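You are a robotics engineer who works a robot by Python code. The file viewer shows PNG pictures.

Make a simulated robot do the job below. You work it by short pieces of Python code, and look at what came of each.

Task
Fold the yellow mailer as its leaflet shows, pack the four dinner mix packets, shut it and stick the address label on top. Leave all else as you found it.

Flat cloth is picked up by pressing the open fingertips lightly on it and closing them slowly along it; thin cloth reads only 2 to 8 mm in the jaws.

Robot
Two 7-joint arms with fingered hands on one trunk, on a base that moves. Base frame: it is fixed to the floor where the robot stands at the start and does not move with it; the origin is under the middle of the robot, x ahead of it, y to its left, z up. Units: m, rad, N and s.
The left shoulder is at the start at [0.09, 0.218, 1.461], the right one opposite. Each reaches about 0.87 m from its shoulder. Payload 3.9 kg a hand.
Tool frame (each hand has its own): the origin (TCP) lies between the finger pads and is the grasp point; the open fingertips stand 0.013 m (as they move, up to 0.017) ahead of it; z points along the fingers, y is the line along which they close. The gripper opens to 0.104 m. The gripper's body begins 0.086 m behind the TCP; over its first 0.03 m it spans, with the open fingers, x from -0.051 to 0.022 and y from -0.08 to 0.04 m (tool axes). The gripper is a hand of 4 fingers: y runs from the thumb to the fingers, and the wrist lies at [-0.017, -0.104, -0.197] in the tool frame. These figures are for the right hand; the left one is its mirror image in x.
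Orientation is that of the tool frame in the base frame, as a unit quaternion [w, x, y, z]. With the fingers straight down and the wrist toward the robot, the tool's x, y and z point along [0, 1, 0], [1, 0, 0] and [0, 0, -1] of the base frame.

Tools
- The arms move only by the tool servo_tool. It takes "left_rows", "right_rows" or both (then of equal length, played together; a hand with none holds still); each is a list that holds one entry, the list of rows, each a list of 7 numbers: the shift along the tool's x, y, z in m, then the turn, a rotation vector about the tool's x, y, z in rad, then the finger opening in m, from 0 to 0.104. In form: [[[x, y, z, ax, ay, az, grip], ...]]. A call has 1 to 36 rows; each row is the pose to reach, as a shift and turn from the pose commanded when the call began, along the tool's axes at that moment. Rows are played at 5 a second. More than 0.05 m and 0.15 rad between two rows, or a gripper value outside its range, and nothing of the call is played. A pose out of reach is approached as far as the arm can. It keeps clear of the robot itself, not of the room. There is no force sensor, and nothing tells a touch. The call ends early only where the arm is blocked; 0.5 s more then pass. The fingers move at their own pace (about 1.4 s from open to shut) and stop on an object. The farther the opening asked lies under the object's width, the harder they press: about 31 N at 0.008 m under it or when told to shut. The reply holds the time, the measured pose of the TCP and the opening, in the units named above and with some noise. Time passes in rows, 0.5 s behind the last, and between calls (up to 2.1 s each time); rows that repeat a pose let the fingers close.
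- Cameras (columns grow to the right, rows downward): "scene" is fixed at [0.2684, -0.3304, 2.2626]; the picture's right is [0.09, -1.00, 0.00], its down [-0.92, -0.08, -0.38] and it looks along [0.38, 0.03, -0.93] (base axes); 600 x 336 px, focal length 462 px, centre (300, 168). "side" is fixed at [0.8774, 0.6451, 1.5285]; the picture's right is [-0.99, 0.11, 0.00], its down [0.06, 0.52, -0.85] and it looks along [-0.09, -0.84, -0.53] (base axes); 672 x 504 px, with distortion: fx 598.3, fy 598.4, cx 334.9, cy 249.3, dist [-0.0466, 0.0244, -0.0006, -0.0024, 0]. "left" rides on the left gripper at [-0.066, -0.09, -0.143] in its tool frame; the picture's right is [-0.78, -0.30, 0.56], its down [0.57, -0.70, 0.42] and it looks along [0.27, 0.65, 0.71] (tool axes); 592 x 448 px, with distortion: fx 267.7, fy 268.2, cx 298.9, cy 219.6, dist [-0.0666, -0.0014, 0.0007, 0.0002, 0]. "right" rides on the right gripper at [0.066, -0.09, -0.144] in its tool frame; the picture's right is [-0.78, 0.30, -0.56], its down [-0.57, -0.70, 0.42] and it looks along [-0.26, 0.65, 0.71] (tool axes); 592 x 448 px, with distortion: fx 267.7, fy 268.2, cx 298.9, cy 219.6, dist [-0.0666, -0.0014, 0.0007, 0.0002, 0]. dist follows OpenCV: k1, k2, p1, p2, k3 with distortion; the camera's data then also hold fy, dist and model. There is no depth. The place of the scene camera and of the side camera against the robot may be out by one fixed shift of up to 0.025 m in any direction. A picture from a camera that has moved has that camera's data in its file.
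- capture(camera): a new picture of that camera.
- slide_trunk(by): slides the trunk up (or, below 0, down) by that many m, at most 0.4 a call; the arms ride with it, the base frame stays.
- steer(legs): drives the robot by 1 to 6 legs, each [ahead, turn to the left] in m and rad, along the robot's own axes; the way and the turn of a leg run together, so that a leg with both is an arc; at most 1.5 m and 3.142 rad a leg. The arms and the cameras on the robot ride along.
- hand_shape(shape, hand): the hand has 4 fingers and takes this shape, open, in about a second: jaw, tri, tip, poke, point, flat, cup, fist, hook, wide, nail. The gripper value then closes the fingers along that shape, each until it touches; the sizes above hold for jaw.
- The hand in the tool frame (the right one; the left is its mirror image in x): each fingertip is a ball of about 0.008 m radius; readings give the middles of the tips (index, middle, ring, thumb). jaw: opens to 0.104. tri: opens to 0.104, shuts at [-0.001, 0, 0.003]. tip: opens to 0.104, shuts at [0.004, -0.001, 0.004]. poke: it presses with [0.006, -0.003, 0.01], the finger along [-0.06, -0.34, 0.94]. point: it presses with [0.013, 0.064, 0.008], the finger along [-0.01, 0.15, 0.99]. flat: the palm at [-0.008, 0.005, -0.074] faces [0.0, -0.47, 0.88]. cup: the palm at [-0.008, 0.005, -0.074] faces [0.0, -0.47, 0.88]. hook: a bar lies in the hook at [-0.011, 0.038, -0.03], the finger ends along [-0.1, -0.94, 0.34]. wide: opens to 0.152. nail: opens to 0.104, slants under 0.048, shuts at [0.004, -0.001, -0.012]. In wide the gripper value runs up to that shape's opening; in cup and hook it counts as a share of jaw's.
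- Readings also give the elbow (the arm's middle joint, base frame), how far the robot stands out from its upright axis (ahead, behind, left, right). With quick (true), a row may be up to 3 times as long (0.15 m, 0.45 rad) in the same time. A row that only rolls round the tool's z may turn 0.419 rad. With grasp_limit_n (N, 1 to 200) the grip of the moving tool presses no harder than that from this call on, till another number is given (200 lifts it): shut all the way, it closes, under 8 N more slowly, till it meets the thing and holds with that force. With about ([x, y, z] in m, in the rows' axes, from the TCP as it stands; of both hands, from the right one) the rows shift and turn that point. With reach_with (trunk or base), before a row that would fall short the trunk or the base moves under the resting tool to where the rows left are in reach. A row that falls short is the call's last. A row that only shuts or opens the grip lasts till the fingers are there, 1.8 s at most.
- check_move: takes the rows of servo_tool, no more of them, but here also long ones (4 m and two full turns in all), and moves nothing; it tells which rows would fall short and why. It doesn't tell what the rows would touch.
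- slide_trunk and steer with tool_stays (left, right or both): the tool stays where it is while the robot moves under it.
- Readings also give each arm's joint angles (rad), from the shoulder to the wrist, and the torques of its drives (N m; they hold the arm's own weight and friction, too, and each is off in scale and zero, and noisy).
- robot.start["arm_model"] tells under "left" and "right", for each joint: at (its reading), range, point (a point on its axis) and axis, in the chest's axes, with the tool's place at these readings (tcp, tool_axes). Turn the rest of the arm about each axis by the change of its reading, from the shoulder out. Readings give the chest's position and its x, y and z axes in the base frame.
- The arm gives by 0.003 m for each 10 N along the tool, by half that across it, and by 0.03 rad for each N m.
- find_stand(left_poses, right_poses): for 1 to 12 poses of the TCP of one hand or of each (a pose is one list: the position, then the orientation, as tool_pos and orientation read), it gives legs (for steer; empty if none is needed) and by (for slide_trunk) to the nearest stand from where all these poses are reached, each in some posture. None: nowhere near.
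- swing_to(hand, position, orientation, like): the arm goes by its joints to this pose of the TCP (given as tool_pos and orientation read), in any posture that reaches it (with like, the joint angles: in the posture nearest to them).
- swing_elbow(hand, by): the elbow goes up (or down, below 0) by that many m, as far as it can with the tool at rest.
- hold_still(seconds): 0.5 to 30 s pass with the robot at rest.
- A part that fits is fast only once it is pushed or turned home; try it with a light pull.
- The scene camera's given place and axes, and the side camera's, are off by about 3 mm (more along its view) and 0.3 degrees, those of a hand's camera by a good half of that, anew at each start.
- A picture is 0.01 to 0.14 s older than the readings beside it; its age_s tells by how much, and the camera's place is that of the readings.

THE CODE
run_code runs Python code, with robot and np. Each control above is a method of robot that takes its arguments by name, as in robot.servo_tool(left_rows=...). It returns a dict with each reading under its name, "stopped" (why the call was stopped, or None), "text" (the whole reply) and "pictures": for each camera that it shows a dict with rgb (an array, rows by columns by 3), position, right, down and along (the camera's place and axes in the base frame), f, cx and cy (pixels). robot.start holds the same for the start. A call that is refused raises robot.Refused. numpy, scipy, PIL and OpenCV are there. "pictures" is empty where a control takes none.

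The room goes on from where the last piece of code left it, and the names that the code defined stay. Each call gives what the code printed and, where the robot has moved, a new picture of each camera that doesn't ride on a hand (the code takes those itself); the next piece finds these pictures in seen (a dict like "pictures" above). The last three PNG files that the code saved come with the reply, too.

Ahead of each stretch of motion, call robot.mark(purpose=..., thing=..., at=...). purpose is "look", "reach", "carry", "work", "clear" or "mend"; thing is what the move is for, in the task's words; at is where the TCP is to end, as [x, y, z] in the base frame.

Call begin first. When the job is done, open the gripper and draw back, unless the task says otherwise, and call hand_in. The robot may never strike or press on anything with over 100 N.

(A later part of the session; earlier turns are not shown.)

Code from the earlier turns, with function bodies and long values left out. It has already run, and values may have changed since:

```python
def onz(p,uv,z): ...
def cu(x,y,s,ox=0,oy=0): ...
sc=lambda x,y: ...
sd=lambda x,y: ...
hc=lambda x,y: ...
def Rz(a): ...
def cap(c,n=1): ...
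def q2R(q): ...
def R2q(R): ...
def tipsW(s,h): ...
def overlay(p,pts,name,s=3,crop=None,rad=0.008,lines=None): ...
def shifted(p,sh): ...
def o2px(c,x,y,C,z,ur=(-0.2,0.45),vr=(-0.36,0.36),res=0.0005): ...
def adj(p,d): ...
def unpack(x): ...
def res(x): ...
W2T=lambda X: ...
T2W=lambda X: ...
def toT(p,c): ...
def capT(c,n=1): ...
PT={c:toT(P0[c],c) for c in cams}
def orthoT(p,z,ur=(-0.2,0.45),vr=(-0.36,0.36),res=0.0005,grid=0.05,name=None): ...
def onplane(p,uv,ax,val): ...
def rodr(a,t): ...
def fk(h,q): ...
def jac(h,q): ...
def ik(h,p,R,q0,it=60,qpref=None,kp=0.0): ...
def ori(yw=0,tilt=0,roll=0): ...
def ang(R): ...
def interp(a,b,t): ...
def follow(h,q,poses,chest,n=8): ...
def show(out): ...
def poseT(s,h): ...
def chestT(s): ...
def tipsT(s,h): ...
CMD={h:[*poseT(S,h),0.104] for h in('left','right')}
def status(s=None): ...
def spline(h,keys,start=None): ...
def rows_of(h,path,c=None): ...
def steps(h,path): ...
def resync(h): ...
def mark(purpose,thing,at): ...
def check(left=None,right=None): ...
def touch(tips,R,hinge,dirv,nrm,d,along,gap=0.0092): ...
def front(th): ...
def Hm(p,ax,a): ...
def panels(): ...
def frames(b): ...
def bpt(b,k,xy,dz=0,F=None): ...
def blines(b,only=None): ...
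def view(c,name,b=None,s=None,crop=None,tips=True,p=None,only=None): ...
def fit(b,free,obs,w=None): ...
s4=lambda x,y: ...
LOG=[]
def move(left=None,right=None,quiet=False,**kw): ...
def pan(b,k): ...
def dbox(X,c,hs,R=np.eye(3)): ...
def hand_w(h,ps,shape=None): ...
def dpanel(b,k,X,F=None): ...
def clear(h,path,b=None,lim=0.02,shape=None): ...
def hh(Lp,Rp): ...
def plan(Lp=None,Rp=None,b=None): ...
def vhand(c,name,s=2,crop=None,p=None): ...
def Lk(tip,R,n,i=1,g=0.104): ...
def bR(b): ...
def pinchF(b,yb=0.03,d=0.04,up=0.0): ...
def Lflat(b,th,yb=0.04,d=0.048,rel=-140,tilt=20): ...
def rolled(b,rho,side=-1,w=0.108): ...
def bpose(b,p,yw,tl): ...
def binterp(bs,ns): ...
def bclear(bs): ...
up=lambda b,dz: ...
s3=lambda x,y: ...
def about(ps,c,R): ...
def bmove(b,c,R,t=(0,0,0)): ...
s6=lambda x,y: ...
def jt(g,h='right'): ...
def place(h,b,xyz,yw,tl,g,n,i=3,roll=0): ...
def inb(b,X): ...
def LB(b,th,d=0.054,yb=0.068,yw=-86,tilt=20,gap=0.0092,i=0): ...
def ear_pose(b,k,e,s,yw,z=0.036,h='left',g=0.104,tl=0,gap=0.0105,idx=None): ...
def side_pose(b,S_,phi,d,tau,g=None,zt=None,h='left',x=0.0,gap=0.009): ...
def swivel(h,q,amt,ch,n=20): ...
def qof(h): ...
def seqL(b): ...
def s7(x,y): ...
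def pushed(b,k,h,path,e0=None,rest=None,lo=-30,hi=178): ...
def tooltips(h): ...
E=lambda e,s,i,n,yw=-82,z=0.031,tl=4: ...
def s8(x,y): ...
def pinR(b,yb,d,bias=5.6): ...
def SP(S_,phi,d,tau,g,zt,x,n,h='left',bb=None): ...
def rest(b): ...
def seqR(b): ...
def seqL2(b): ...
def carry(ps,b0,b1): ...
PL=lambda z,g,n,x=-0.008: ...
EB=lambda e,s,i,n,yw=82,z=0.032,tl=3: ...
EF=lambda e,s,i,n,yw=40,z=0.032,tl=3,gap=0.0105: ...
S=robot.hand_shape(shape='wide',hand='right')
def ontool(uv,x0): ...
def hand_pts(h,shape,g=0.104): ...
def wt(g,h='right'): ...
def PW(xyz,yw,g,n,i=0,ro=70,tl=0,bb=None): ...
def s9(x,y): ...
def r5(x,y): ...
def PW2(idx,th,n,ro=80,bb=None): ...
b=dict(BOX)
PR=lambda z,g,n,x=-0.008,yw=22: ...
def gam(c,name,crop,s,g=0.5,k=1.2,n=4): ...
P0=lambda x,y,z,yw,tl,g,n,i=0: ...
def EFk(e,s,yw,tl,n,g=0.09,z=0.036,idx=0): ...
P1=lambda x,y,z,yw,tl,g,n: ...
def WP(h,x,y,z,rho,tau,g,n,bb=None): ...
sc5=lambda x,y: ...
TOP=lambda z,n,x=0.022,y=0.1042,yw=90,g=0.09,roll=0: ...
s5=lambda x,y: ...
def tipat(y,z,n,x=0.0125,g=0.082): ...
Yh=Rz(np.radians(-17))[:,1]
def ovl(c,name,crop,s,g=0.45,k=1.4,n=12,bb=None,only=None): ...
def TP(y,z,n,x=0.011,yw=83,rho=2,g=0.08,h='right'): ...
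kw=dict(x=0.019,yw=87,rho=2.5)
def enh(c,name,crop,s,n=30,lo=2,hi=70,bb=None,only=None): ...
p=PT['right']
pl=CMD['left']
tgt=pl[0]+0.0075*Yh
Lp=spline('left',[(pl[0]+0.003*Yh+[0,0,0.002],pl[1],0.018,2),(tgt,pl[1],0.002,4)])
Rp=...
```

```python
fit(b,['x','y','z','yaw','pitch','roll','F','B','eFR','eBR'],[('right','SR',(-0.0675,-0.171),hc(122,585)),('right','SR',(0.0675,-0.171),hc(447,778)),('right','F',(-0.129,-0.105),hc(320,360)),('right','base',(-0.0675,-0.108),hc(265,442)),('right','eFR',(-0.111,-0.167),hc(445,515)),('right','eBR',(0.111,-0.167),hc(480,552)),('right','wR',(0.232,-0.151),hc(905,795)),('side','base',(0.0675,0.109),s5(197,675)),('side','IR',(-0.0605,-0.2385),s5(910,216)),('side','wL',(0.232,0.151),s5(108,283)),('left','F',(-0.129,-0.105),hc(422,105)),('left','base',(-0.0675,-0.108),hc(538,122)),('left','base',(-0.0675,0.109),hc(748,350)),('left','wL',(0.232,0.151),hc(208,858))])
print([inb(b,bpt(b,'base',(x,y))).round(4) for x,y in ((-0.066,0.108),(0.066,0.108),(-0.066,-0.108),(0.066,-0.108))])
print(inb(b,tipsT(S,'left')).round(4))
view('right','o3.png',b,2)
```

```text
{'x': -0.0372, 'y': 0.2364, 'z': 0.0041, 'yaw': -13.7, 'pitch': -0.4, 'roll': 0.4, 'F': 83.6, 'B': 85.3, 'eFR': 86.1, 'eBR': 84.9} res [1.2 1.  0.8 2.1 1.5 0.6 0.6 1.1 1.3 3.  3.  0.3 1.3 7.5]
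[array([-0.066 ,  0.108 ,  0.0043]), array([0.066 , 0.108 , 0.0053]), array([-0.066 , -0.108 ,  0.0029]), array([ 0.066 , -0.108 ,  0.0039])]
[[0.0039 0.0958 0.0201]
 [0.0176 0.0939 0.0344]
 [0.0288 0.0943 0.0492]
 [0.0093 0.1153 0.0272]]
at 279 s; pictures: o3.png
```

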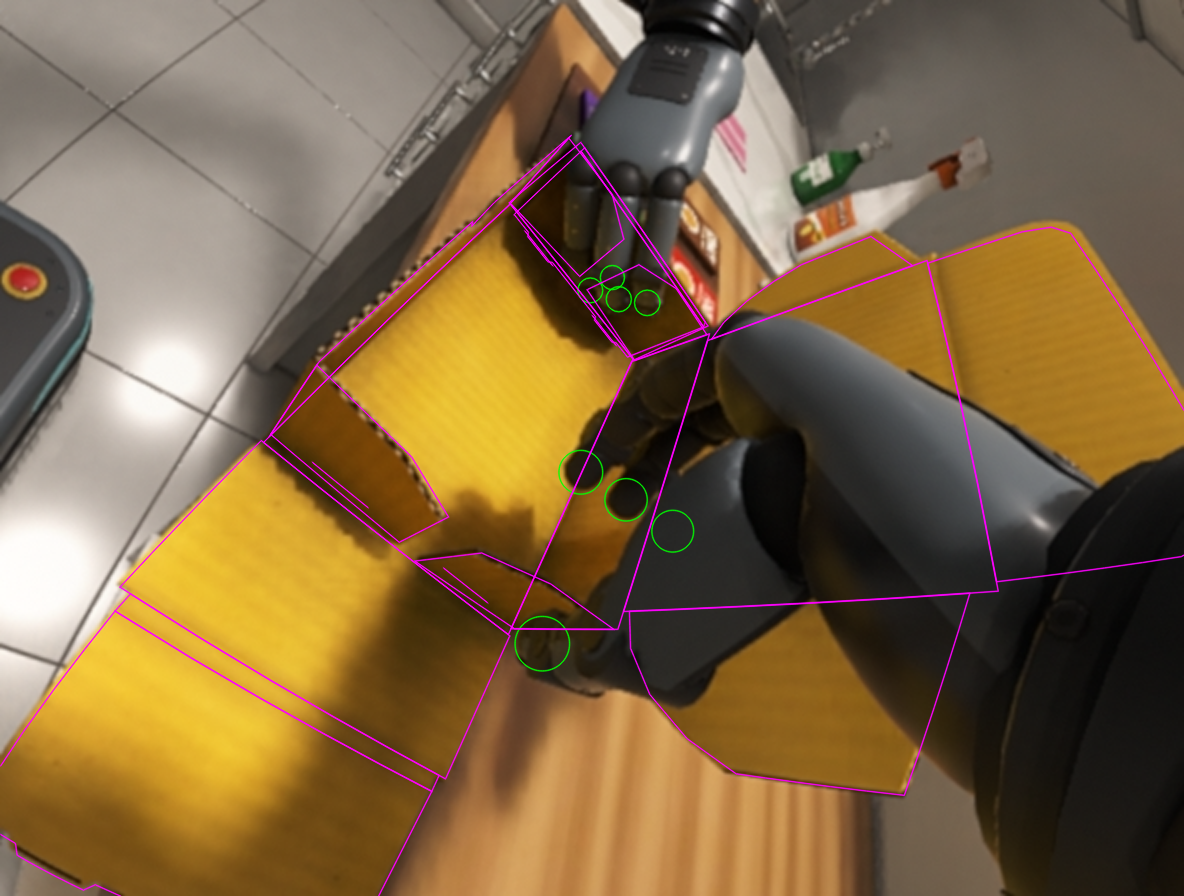

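```python
b.update(z=0.002,pitch=0,roll=0)
def ears(h):
    P_=spline(h,[WP(h,0.02,0.108,0.05,15,0,0.028,3),WP(h,0.02,0.1075,0.037,15,0,0.012,2),WP(h,0.02,0.1075,0.036,15,0,0.0,2)])
    P_+=[P_[-1]]+spline(h,[WP(h,0.0145,0.1075,0.0245,15,0,0.0,4)],start=P_[-1])
    P_+=spline(h,[WP(h,0.016,0.1075,0.033,15,0,0.018,2),WP(h,0.0,0.108,0.04,10,0,0.03,2),WP(h,-0.028,0.1085,0.04,2,0,0.024,3),WP(h,-0.029,0.1085,0.039,2,0,0.0,3)],start=P_[-1])
    P_+=[P_[-1]]+spline(h,[WP(h,-0.022,0.108,0.0255,2,0,0.0,4)],start=P_[-1])
    return P_
Rp=ears('right'); pl=CMD['left']; Lp=spline('left',[(pl[0]+[0,0,-0.007],pl[1],0.002,4)])
plan(Lp,Rp,b)
mark('work','mailer: stand the back and front walls upright by their ears',Rp[-1][0])
move(Lp,Rp)
print(inb(b,tipsT(S,'left')).round(4))
b.update(B=90,F=90,eFR=88,eBR=86)
view('side','o2.png',b,4,(300,160,520,440),tips=False)
view('left','o1.png',b,2,tips=False)
view('right','o3.png',b,2)
```

```text
left n 27 steps [0.002 0.   ]
  err 0.000 ymin 0.43 marg 0.90
  q [ 0.77  0.85 -1.53  1.6  -0.55  0.01  0.48] err 0.000 elb [-0.28  0.72  0.33] wr [-0.1   0.47  0.17] ymin 0.43 marg 0.92 j4
right n 27 steps [0.017 0.057]
  err 0.000 ymin -0.17 marg 0.34
  q [ 0.91  1.38 -1.59  2.08  1.52 -0.35 -0.59] err 0.000 elb [-0.3  -0.15  0.45] wr [-0.1   0.03  0.22] ymin -0.15 marg 0.43 j4
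every row is in reach
left 
  left near: table 4mm(itip@3), base 1mm(itip@3), F 3mm(imcp@3), eFL 1mm(palm@3), eBL -2mm(itip@2), SL -2mm(palm@3), rL -2mm(palm@3), IL -5mm(itip@3)
  right near: lid 11mm(rtip@0), wR 17mm(rtip@2), B 11mm(rtip@4), eBR -4mm(ttip@11), eFR -2mm(itip@21), base 8mm(itip@11), SR 10mm(itip@11), table 11mm(itip@11)
  hand-hand (np.float64(0.103), 'rpip', 'mpip', 15)
t 287.2 stopped None chest [-0.531  0.319  0.461]
left jaw [-0.0056  0.3388  0.0229] [-105.5   -1.3   45.8] w 0.0093 dev [-1.2  0.4  2.9] [0.  0.2 0.1] elb [-0.27  0.73  0.33] q [0.799, 0.855, -1.55, 1.607, -0.541, 0.003, 0.494]
   tips [[-0.0125, 0.3298, 0.015], [0.0004, 0.3264, 0.0297], [0.012, 0.3229, 0.0441], [-0.0026, 0.3476, 0.0221]]
right wide [-0.0865  0.1397  0.0336] [76.2  0.3 -1.9] w 0.0045 dev [-2.3  3.1  8.1] [ 0.3 -0.  -0.1] elb [-0.3  -0.16  0.45] q [0.927, 1.4, -1.587, 2.105, 1.546, -0.353, -0.592]
   tips [[-0.0914, 0.1501, 0.0301], [-0.0732, 0.1457, 0.0306], [-0.0555, 0.1382, 0.0352], [-0.0882, 0.1366, 0.0336]]
[[0.0019 0.0966 0.015 ]
 [0.0153 0.0964 0.0297]
 [0.0274 0.0958 0.0441]
 [0.0073 0.1162 0.0221]]
at 287 s; pictures: scene, side, o2.png, o1.png, o3.png
```

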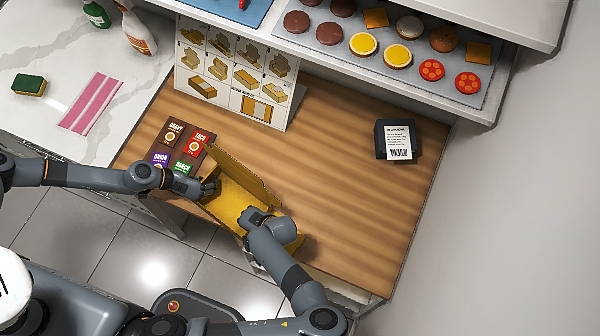

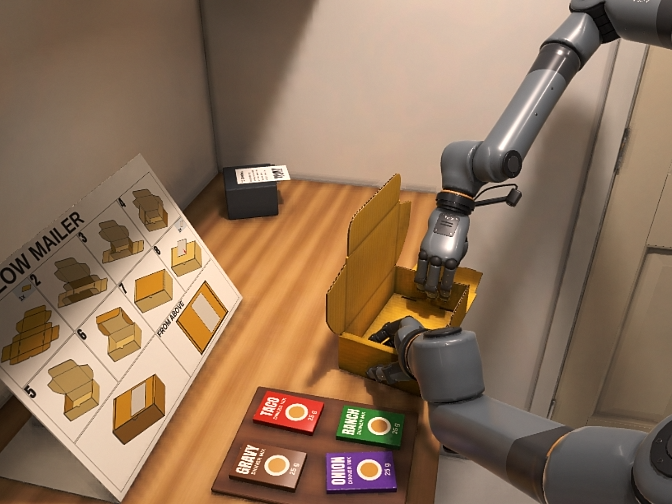

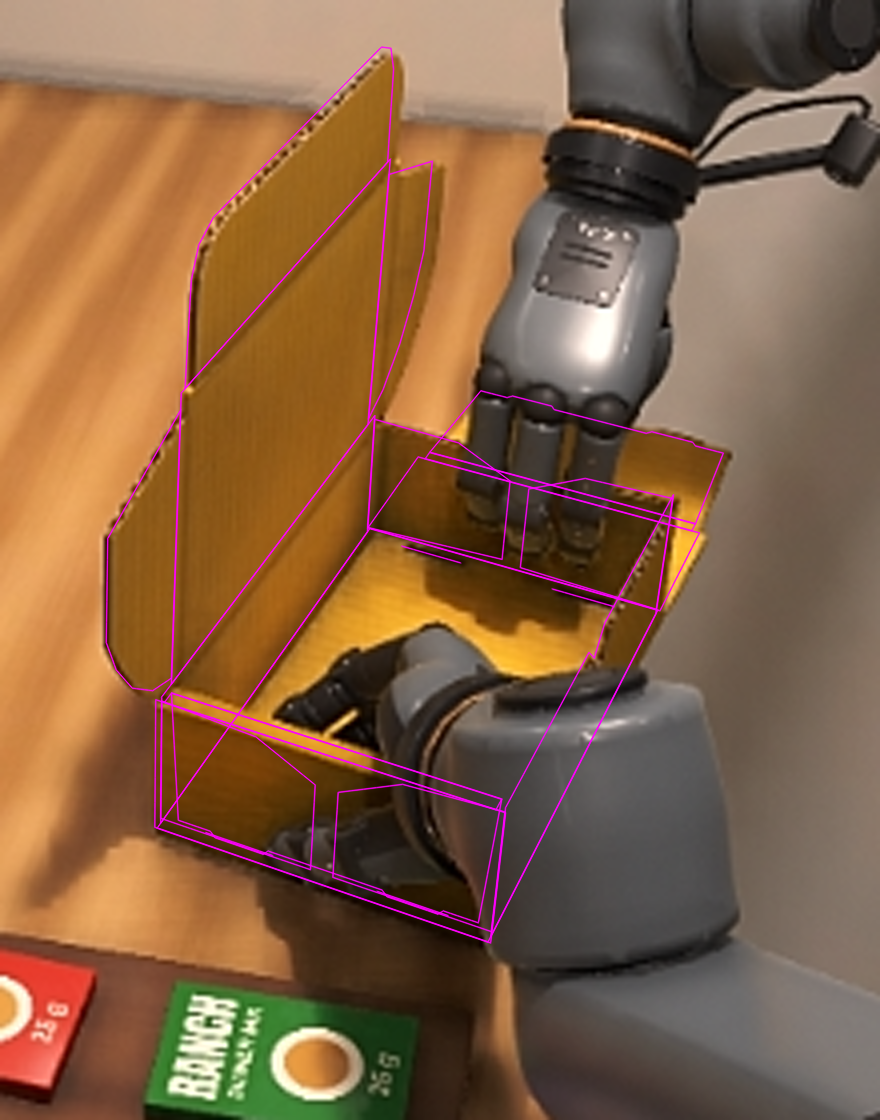

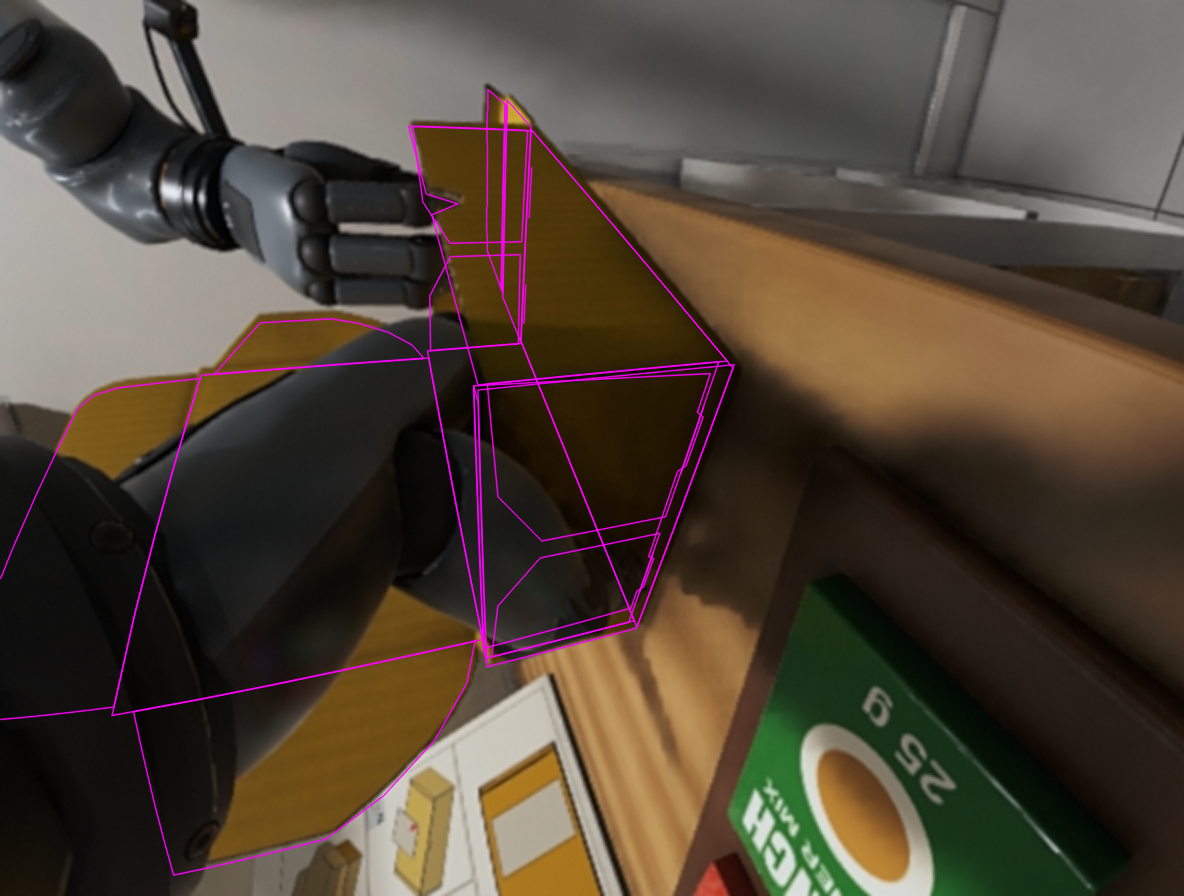

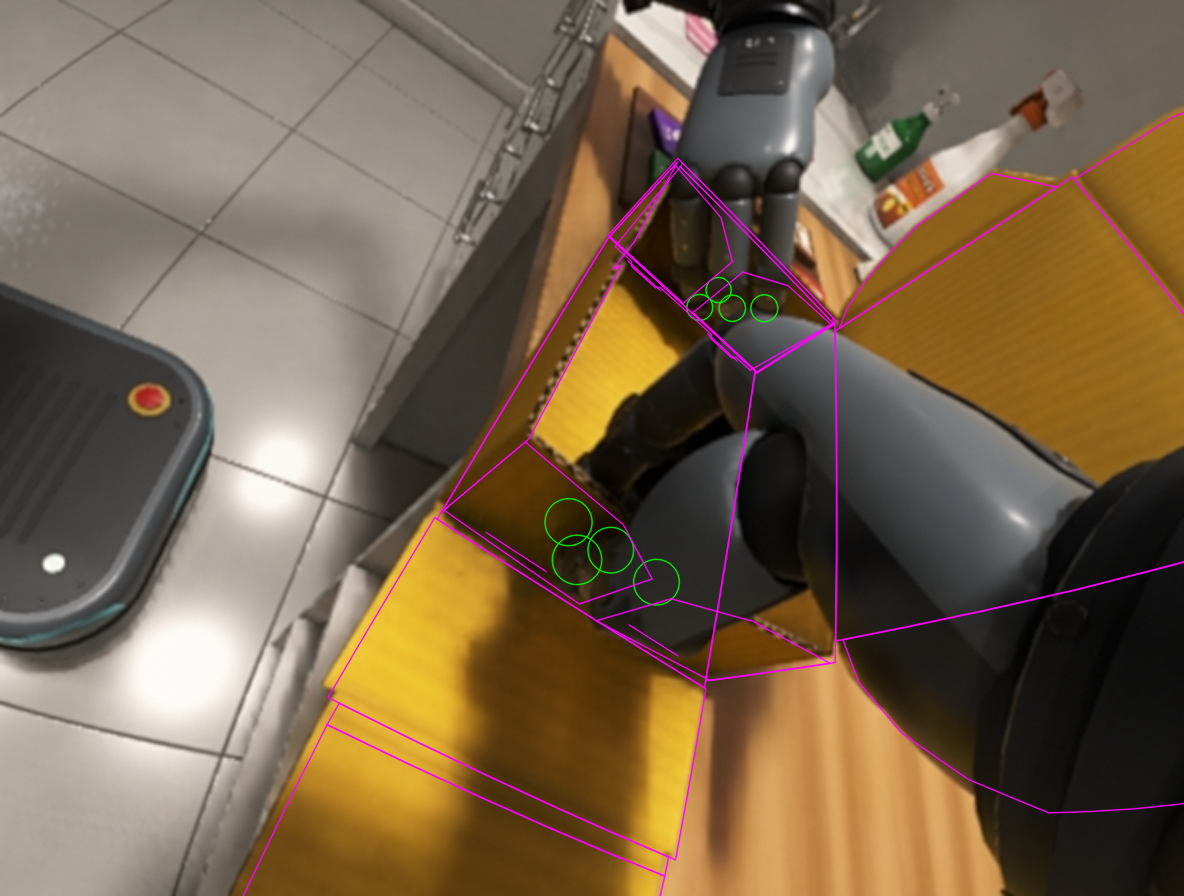

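```python
s4=lambda x,y:cu(x,y,4,300,160)
fit(b,['x','y','yaw','F','B'],[('right','SR',(-0.0675,-0.171),hc(324,686)),('right','SR',(0.0675,-0.171),hc(680,852)),('right','F',(-0.129,-0.105),hc(530,437)),('right','base',(-0.0675,-0.108),hc(436,506)),('side','IR',(-0.0605,-0.2385),s4(732,453)),('side','wL',(0.232,0.151),s4(107,538)),('side','wR',(0.232,-0.151),s4(444,165)),('left','F',(-0.129,-0.105),hc(412,122)),('left','base',(-0.0675,-0.108),hc(530,125)),('left','base',(-0.0675,0.109),hc(735,358))])
Lnow=[poseT(S,'left')+(0.006,)]
kw=dict(x=0.016,yw=87,rho=2.5,g=0.078)
Rp=spline('right',[WP('right',-0.0245,0.1075,0.036,2,0,0.02,2),WP('right',-0.02,0.105,0.09,2,0,0.045,4),TP(0.02,0.116,4,x=0.01,yw=87),TP(0.097,0.108,4,**kw),TP(0.1035,0.084,3,**kw)])
pl=CMD['left']; Lp=spline('left',[(pl[0]+[0,0,-0.003],pl[1],0.002,3)])
plan(None,Rp,b); hh(Lnow,Rp); clear('right',[TP(0.102,0.074,1,**kw)[:3]],b)
mark('reach','mailer: top of the left side wall',Rp[-1][0])
move(Lp,Rp)
print(inb(b,tipsT(S,'left')).round(4)); print(inb(b,tipsT(S,'right')).round(4))
view('side','o2.png',b,4,(300,160,520,440),tips=False)
gam('left','o1.png',(210,150,290,240),10,g=0.4,k=1.8,n=12)
view('right','o3.png',b,6,(240,190,380,300),tips=True)
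```

```text
{'x': -0.0392, 'y': 0.2385, 'yaw': -13.6, 'F': 91.8, 'B': 89.7} res [1.4 3.9 1.2 2.4 1.6 1.1 2.7 2.1 0.9 3.4]
right n 17 steps [0.027 0.018]
  err 0.000 ymin -0.16 marg 0.29
  q [ 1.08  1.03 -1.52  1.99  1.15 -0.53  0.04] err 0.000 elb [-0.22 -0.08  0.42] wr [-0.05  0.19  0.28] ymin -0.08 marg 0.52 j4
every row is in reach
right 
  right near: table 17mm(itip@0), base 13mm(itip@0), F 16mm(ipip@1), eFR 0mm(itip@0), eBR 3mm(rtip@0), SR 15mm(ttip@0), lid 17mm(rpip@12), tuck 14mm(wrist@16), wL 16mm(rpip@13), SL 9mm(itip@16), rL 9mm(itip@16), IL 9mm(itip@16), eBL 18mm(mtip@16)
  hand-hand (np.float64(0.002), 'rmcp', 'itip', 12)
  hand-hand (np.float64(0.001), 'rmcp', 'itip', 12)
  right near: lid 17mm(palm@0), tuck 10mm(wrist@0), eFL 14mm(itip@0), eBL 9mm(mtip@0), SL 0mm(itip@0), rL -1mm(itip@0), IL -1mm(itip@0), wL 17mm(rpip@0)
t 291.6 stopped None chest [-0.53   0.318  0.46 ]
left jaw [-0.0049  0.3373  0.022 ] [-105.7   -1.2   46. ] w 0.0092 dev [-0.5 -1.1  5. ] [-0.2  0.  -0.1] elb [-0.27  0.73  0.33] q [0.792, 0.857, -1.545, 1.613, -0.545, 0.002, 0.489]
   tips [[-0.0109, 0.3285, 0.0138], [0.0011, 0.3249, 0.0288], [0.012, 0.3201, 0.0436], [-0.0021, 0.3452, 0.0203]]
right wide [-0.0255  0.2928  0.089 ] [73.3  0.1 -2.2] w 0.0772 dev [-2.1 -0.7  1.6] [ 0.1  0.2 -0.1] elb [-0.22 -0.09  0.42] q [1.066, 1.037, -1.497, 2.002, 1.141, -0.553, 0.045]
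   tips [[-0.022, 0.3402, 0.0852], [-0.0014, 0.3335, 0.0853], [0.0201, 0.3276, 0.0899], [-0.039, 0.2463, 0.0859]]
[[0.0064 0.0941 0.0138]
 [0.0189 0.0934 0.0288]
 [0.0306 0.0914 0.0436]
 [0.011  0.1124 0.0203]]
[[-0.0072  0.1029  0.0852]
 [ 0.0145  0.1012  0.0853]
 [ 0.0367  0.1006  0.0899]
 [-0.0017  0.0076  0.0859]]
at 292 s; pictures: scene, side, o2.png, o1.png, o3.png
```

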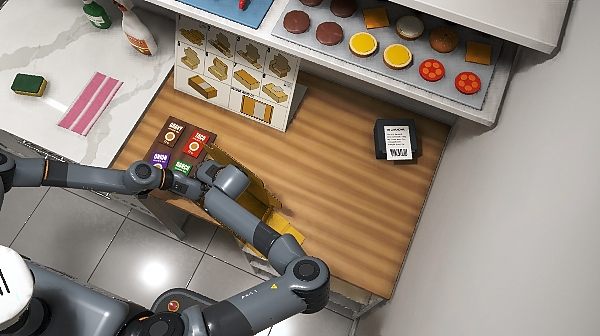

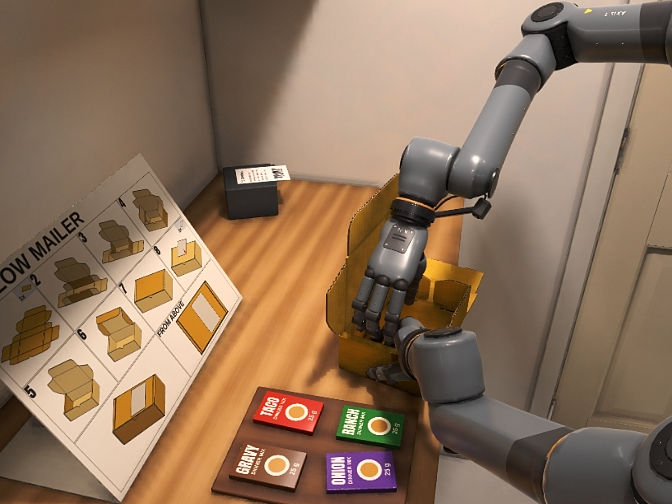

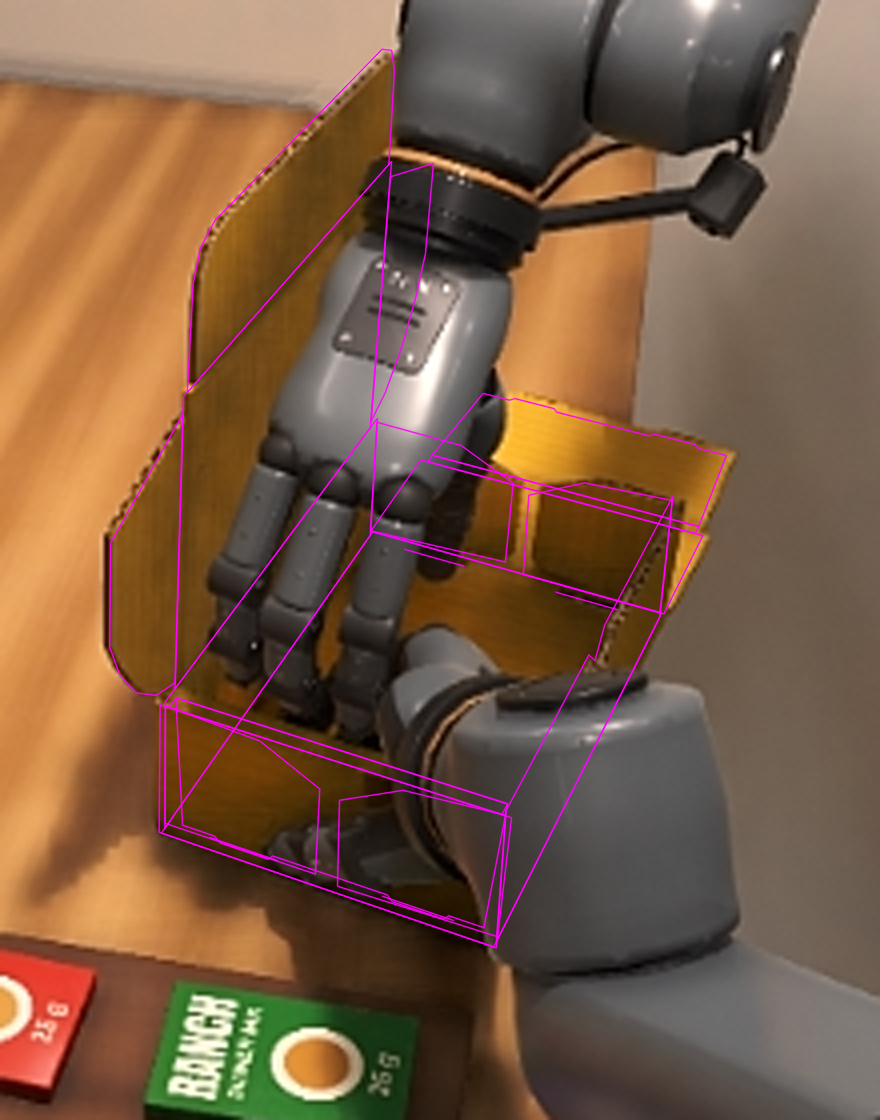

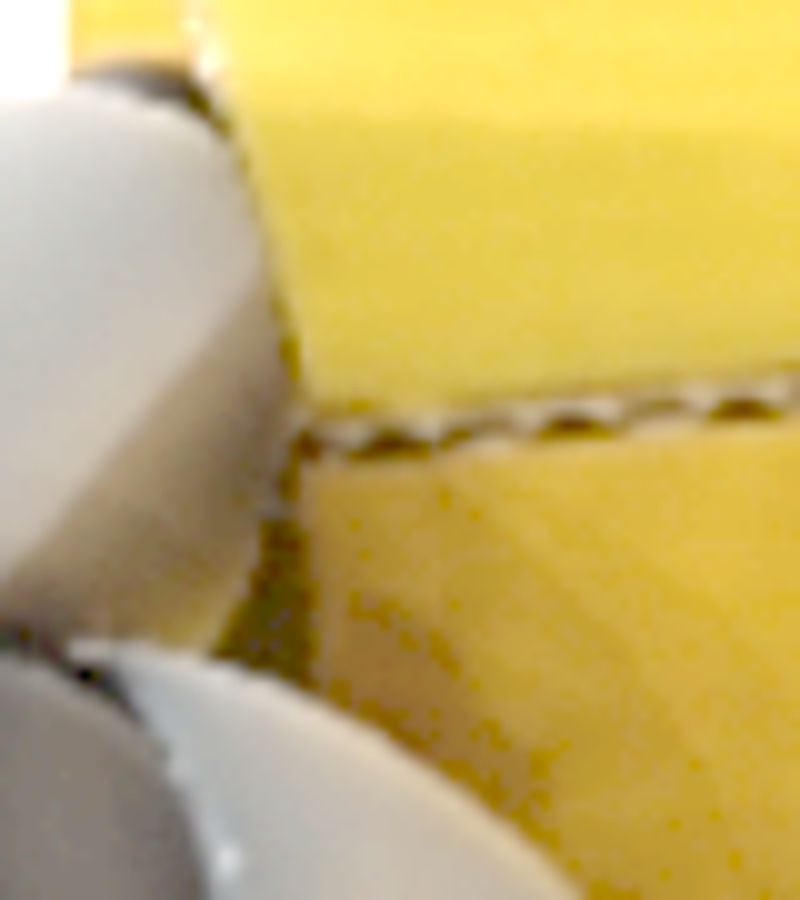

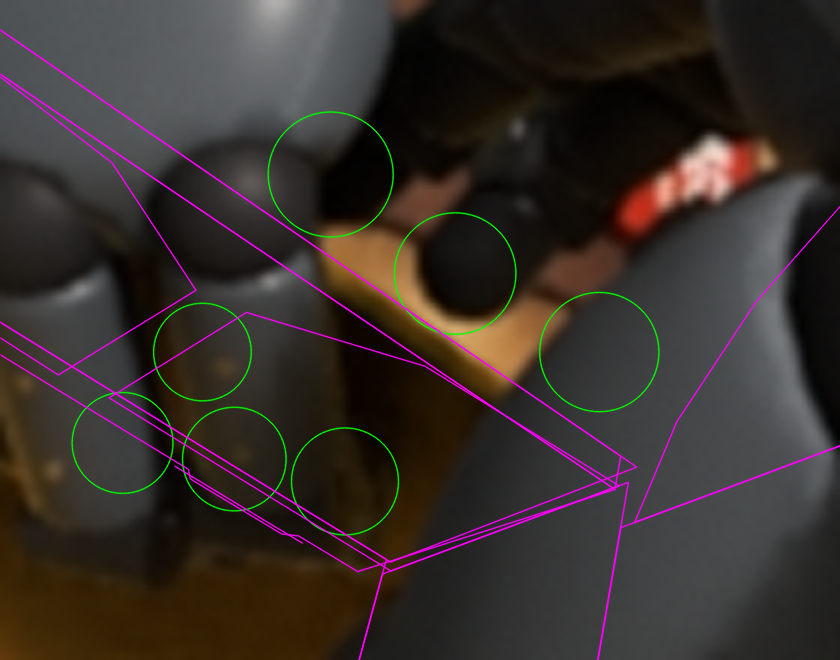

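```python
Rp=spline('right',[TP(0.1018,0.0775,3,**kw),TP(0.0975,0.0655,4,**kw),TP(0.0948,0.057,4,**kw)])
mark('work','mailer: press the left wall top down until the tabs click',Rp[-1][0])
move(None,Rp)
print(inb(b,tipsT(S,'left')).round(4)); print(inb(b,tipsT(S,'right')).round(4)); print(tooltips('right').round(1)); print(S['right_joint torques'],LOG[-2][0]['right_joint torques'])
gam('side','o2.png',(325,318,405,378),14,g=0.6,n=8)
gam('left','o1.png',(210,150,290,240),10,g=0.4,k=1.8,n=12)
gam('right','o3.png',(170,170,370,330),5,g=0.5,k=1.3,n=12)
```

```text
t 294.2 stopped None chest [-0.532  0.317  0.464]
left jaw [-0.0051  0.3375  0.0218] [-105.5   -1.3   46. ] w 0.0091 dev [-0.7 -0.9  4.8] [-0.1  0.1  0.1] elb [-0.28  0.72  0.33] q [0.777, 0.846, -1.531, 1.595, -0.548, 0.012, 0.48]
   tips [[-0.011, 0.3287, 0.0136], [0.001, 0.3251, 0.0286], [0.0119, 0.3204, 0.0433], [-0.0014, 0.3468, 0.0206]]
right wide [-0.0245  0.2882  0.0753] [73.4  3.2 -2.7] w 0.0777 dev [ 1.   3.2 14.9] [ 2.8 -1.1 -0.1] elb [-0.22 -0.09  0.41] q [1.019, 1.038, -1.513, 1.972, 1.114, -0.461, 0.012]
   tips [[-0.0207, 0.3383, 0.0732], [-0.0003, 0.329, 0.0742], [0.0211, 0.3229, 0.079], [-0.0378, 0.2419, 0.0697]]
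[[0.0062 0.0943 0.0136]
 [0.0187 0.0936 0.0286]
 [0.0304 0.0916 0.0433]
 [0.0114 0.1142 0.0206]]
[[-0.0055  0.1013  0.0732]
 [ 0.0166  0.0971  0.0742]
 [ 0.0388  0.0962  0.079 ]
 [ 0.0005  0.0036  0.0697]]
[[ 0.3  1.9  0.3]
 [-0.3 -1.1  0.2]
 [ 0.1 -0.5  0.5]
 [-0.3 -1.4  1.5]]
[3.37, 4.77, -2.7, -0.4, 0.16, -3.17, -0.3] [13.29, 6.8, 10.69, 1.73, -0.49, 0.82, -0.06]
at 294 s; pictures: scene, side, o2.png, o1.png, o3.png
```

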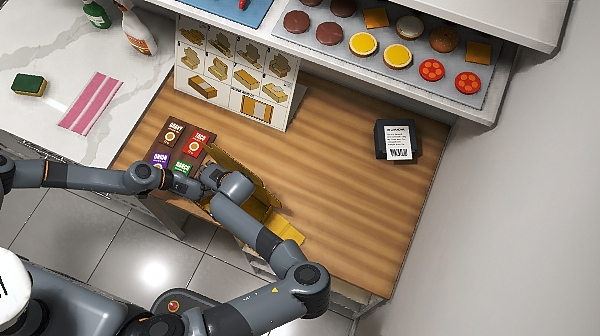

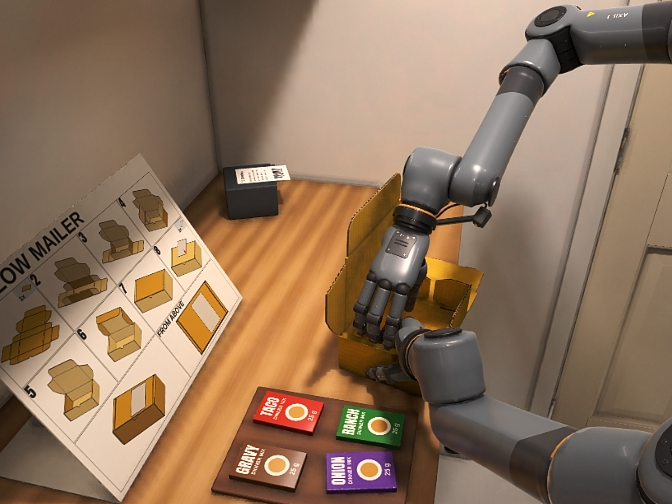

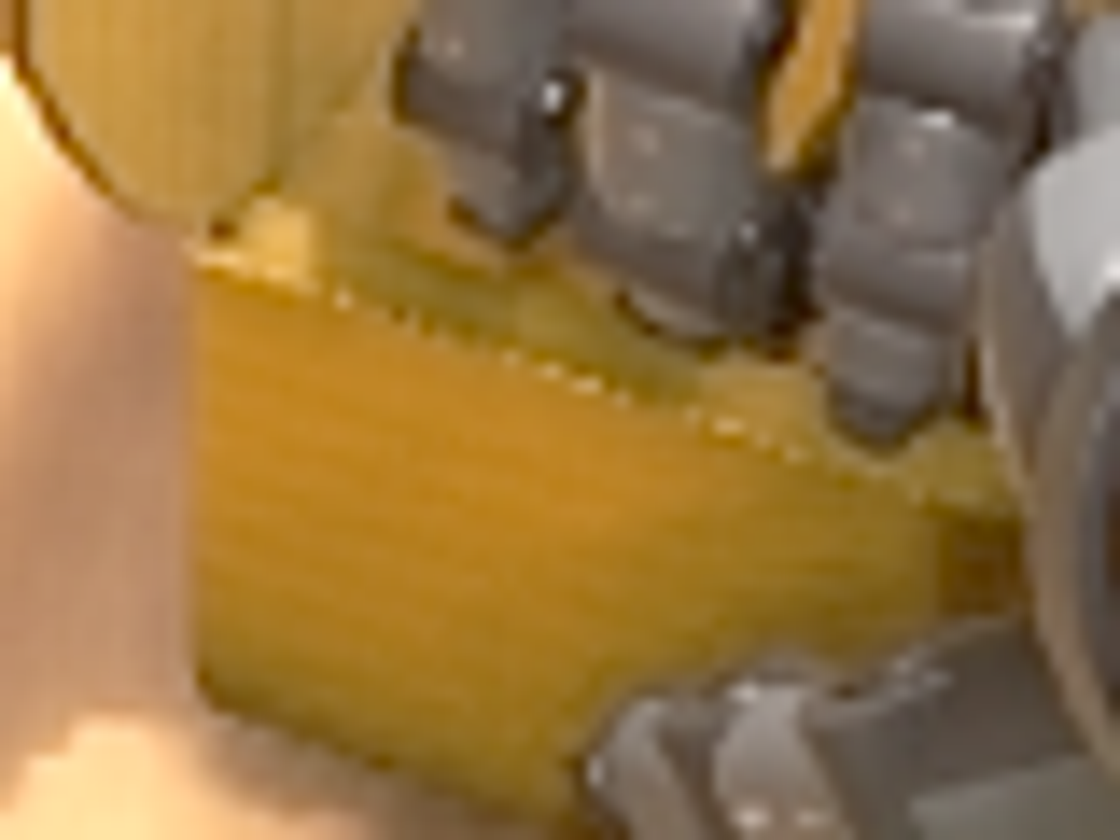

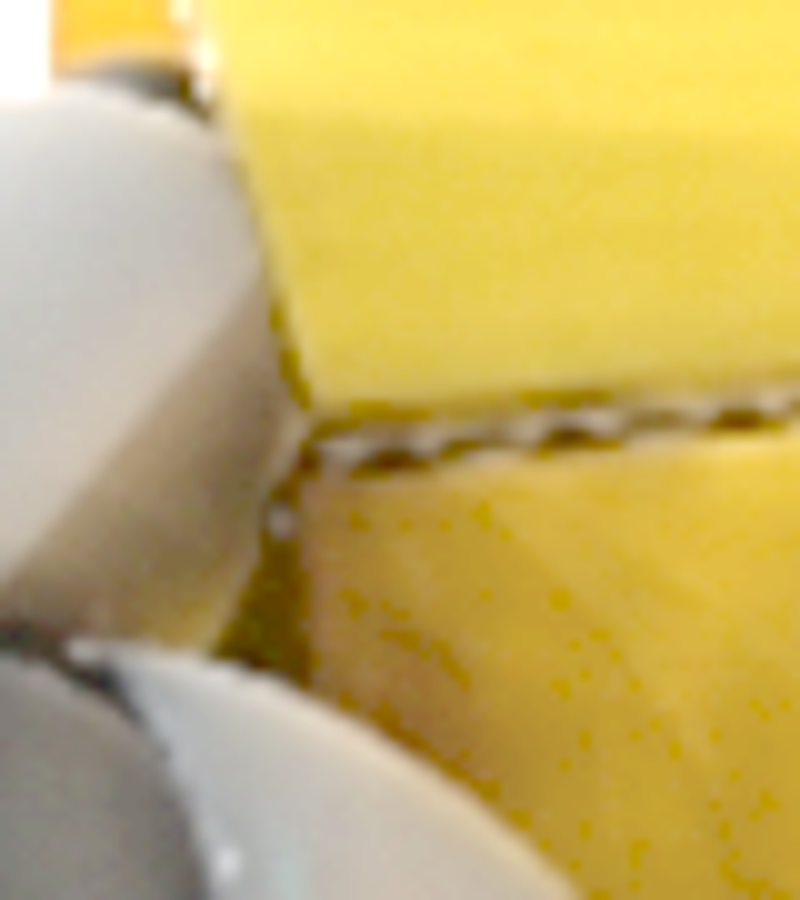

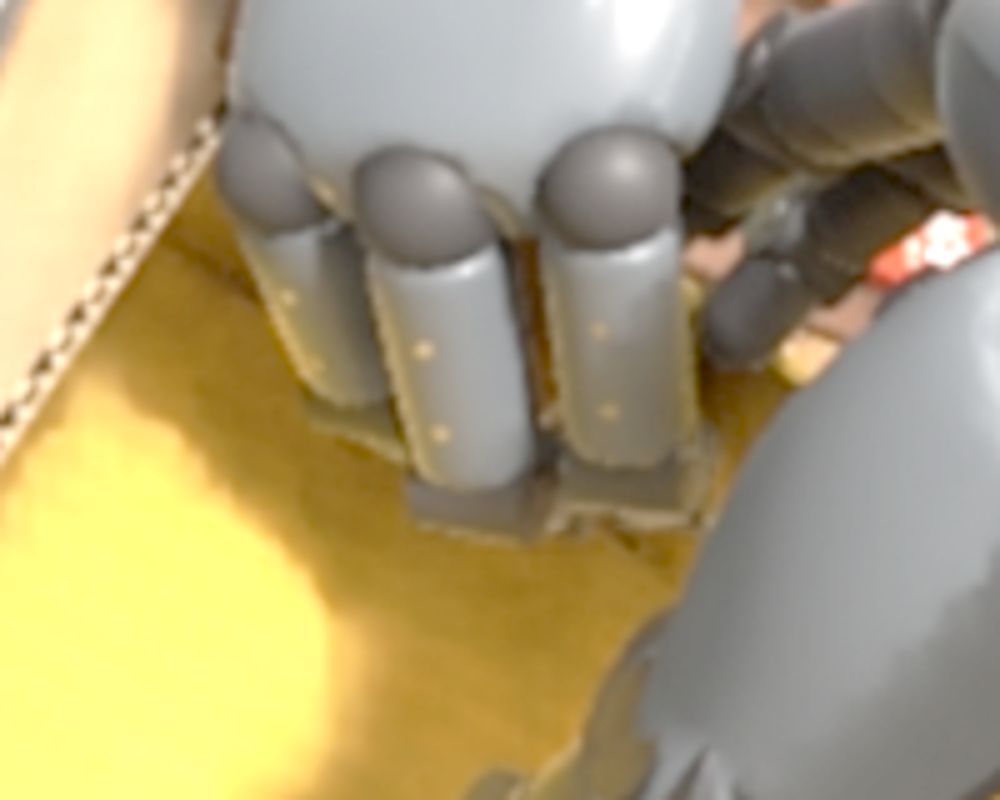

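```python
print(sorted({l.split(':')[0] for r,c in LOG for l in r['text'].split('\n')}))
print(sorted({k for r,c in LOG for k in r}))
print([k for k in robot.start]); print(robot.start['text'][:1500] if 'text' in robot.start else '')
enh('right','o1.png',(275,255,315,295),22,n=40,lo=1,hi=75)
enh('right','o2.png',(195,205,235,245),22,n=40,lo=1,hi=70)
ovl('right','o3.png',(190,200,320,300),8,bb=dict(b,y=b['y']-0.0015,F=90))
```

```text
['chest axes', 'chest position', 'clock', "left joints allow a turn about the tool's z of", 'left_elbow', 'left_fingertips', 'left_joint angles', 'left_joint torques', 'left_orientation', 'left_shape', 'left_tool_pos', 'left_width', "right joints allow a turn about the tool's z of", 'right_elbow', 'right_fingertips', 'right_joint angles', 'right_joint torques', 'right_orientation', 'right_shape', 'right_tool_pos', 'right_width', 'robot x, y, heading', 'stands out', 'stopped in row 8 (left hand)', 'trunk travel left (down, up)']
['chest axes', 'chest position', 'clock', "left joints allow a turn about the tool's z of", 'left_elbow', 'left_fingertips', 'left_joint angles', 'left_joint torques', 'left_orientation', 'left_shape', 'left_tool_pos', 'left_width', 'pictures', "right joints allow a turn about the tool's z of", 'right_elbow', 'right_fingertips', 'right_joint angles', 'right_joint torques', 'right_orientation', 'right_shape', 'right_tool_pos', 'right_width', 'robot x, y, heading', 'stands out', 'stopped', 'stopped in row 8 (left hand)', 'text', 'trunk travel left (down, up)']
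['stopped', 'text', 'clock', 'left_tool_pos', 'left_orientation', 'left_width', 'left_shape', 'left_fingertips', 'left_joint angles', 'left_joint torques', 'left_elbow', 'right_tool_pos', 'right_orientation', 'right_width', 'right_shape', 'right_fingertips', 'right_joint angles', 'right_joint torques', 'right_elbow', 'trunk travel left (down, up)', 'robot x, y, heading', 'stands out', 'chest position', 'chest axes', 'pictures', 'arm_model']
clock: 0.0
left_tool_pos: [0.6063, -0.0028, 1.1431]
left_orientation: [0.0, 0.707, 0.708, 0.0]
left_width: 0.1035
left_shape: jaw
left_fingertips: [[-0.0124, 0.0592, 0.0031], [0.0115, 0.0602, 0.0042], [0.0352, 0.0594, -0.0003], [-0.0001, -0.0597, 0.0005]]
left_joint angles: [1.459, 0.696, -1.503, 1.496, -2.18, 1.08, -1.82]
left_joint torques: [19.57, 3.09, 7.15, -0.85, -0.01, -0.15, -0.05]
left_elbow: [0.3688, 0.3071, 1.4611]
right_tool_pos: [0.3012, -0.4068, 1.0671]
right_orientation: [0.0, 0.707, 0.707, 0.0]
right_width: 0.1036
right_shape: jaw
right_fingertips: [[0.0121, 0.059, 0.004], [-0.0112, 0.06, 0.0047], [-0.0351, 0.0588, -0.0001], [-0.0004, -0.0593, 0.001]]
right_joint angles: [-0.796, 0.314, 0.305, 2.456, 0.623, -1.091, -0.157]
right_joint torques: [-1.46, 5.57, 4.84, 6.36, -0.47, 0.82, -0.09]
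right_elbow: [-0.1331, -0.2975, 1.2398]
trunk travel left (down, up): [-0.896, 0.044]
robot x, y, heading: [0.0, 0.0033, -0.002]
stands out: [0.684, 0.235, 0.38, 0.462]
chest position: [0.0003, -0.0006, 1.443]
chest axes: [[1.0, 0.0, -0.0001], [0.0, 1.0, 0.0001], [0.0001, -0.0001, 1.0]]
at 294 s; pictures: o1.png, o2.png, o3.png
```

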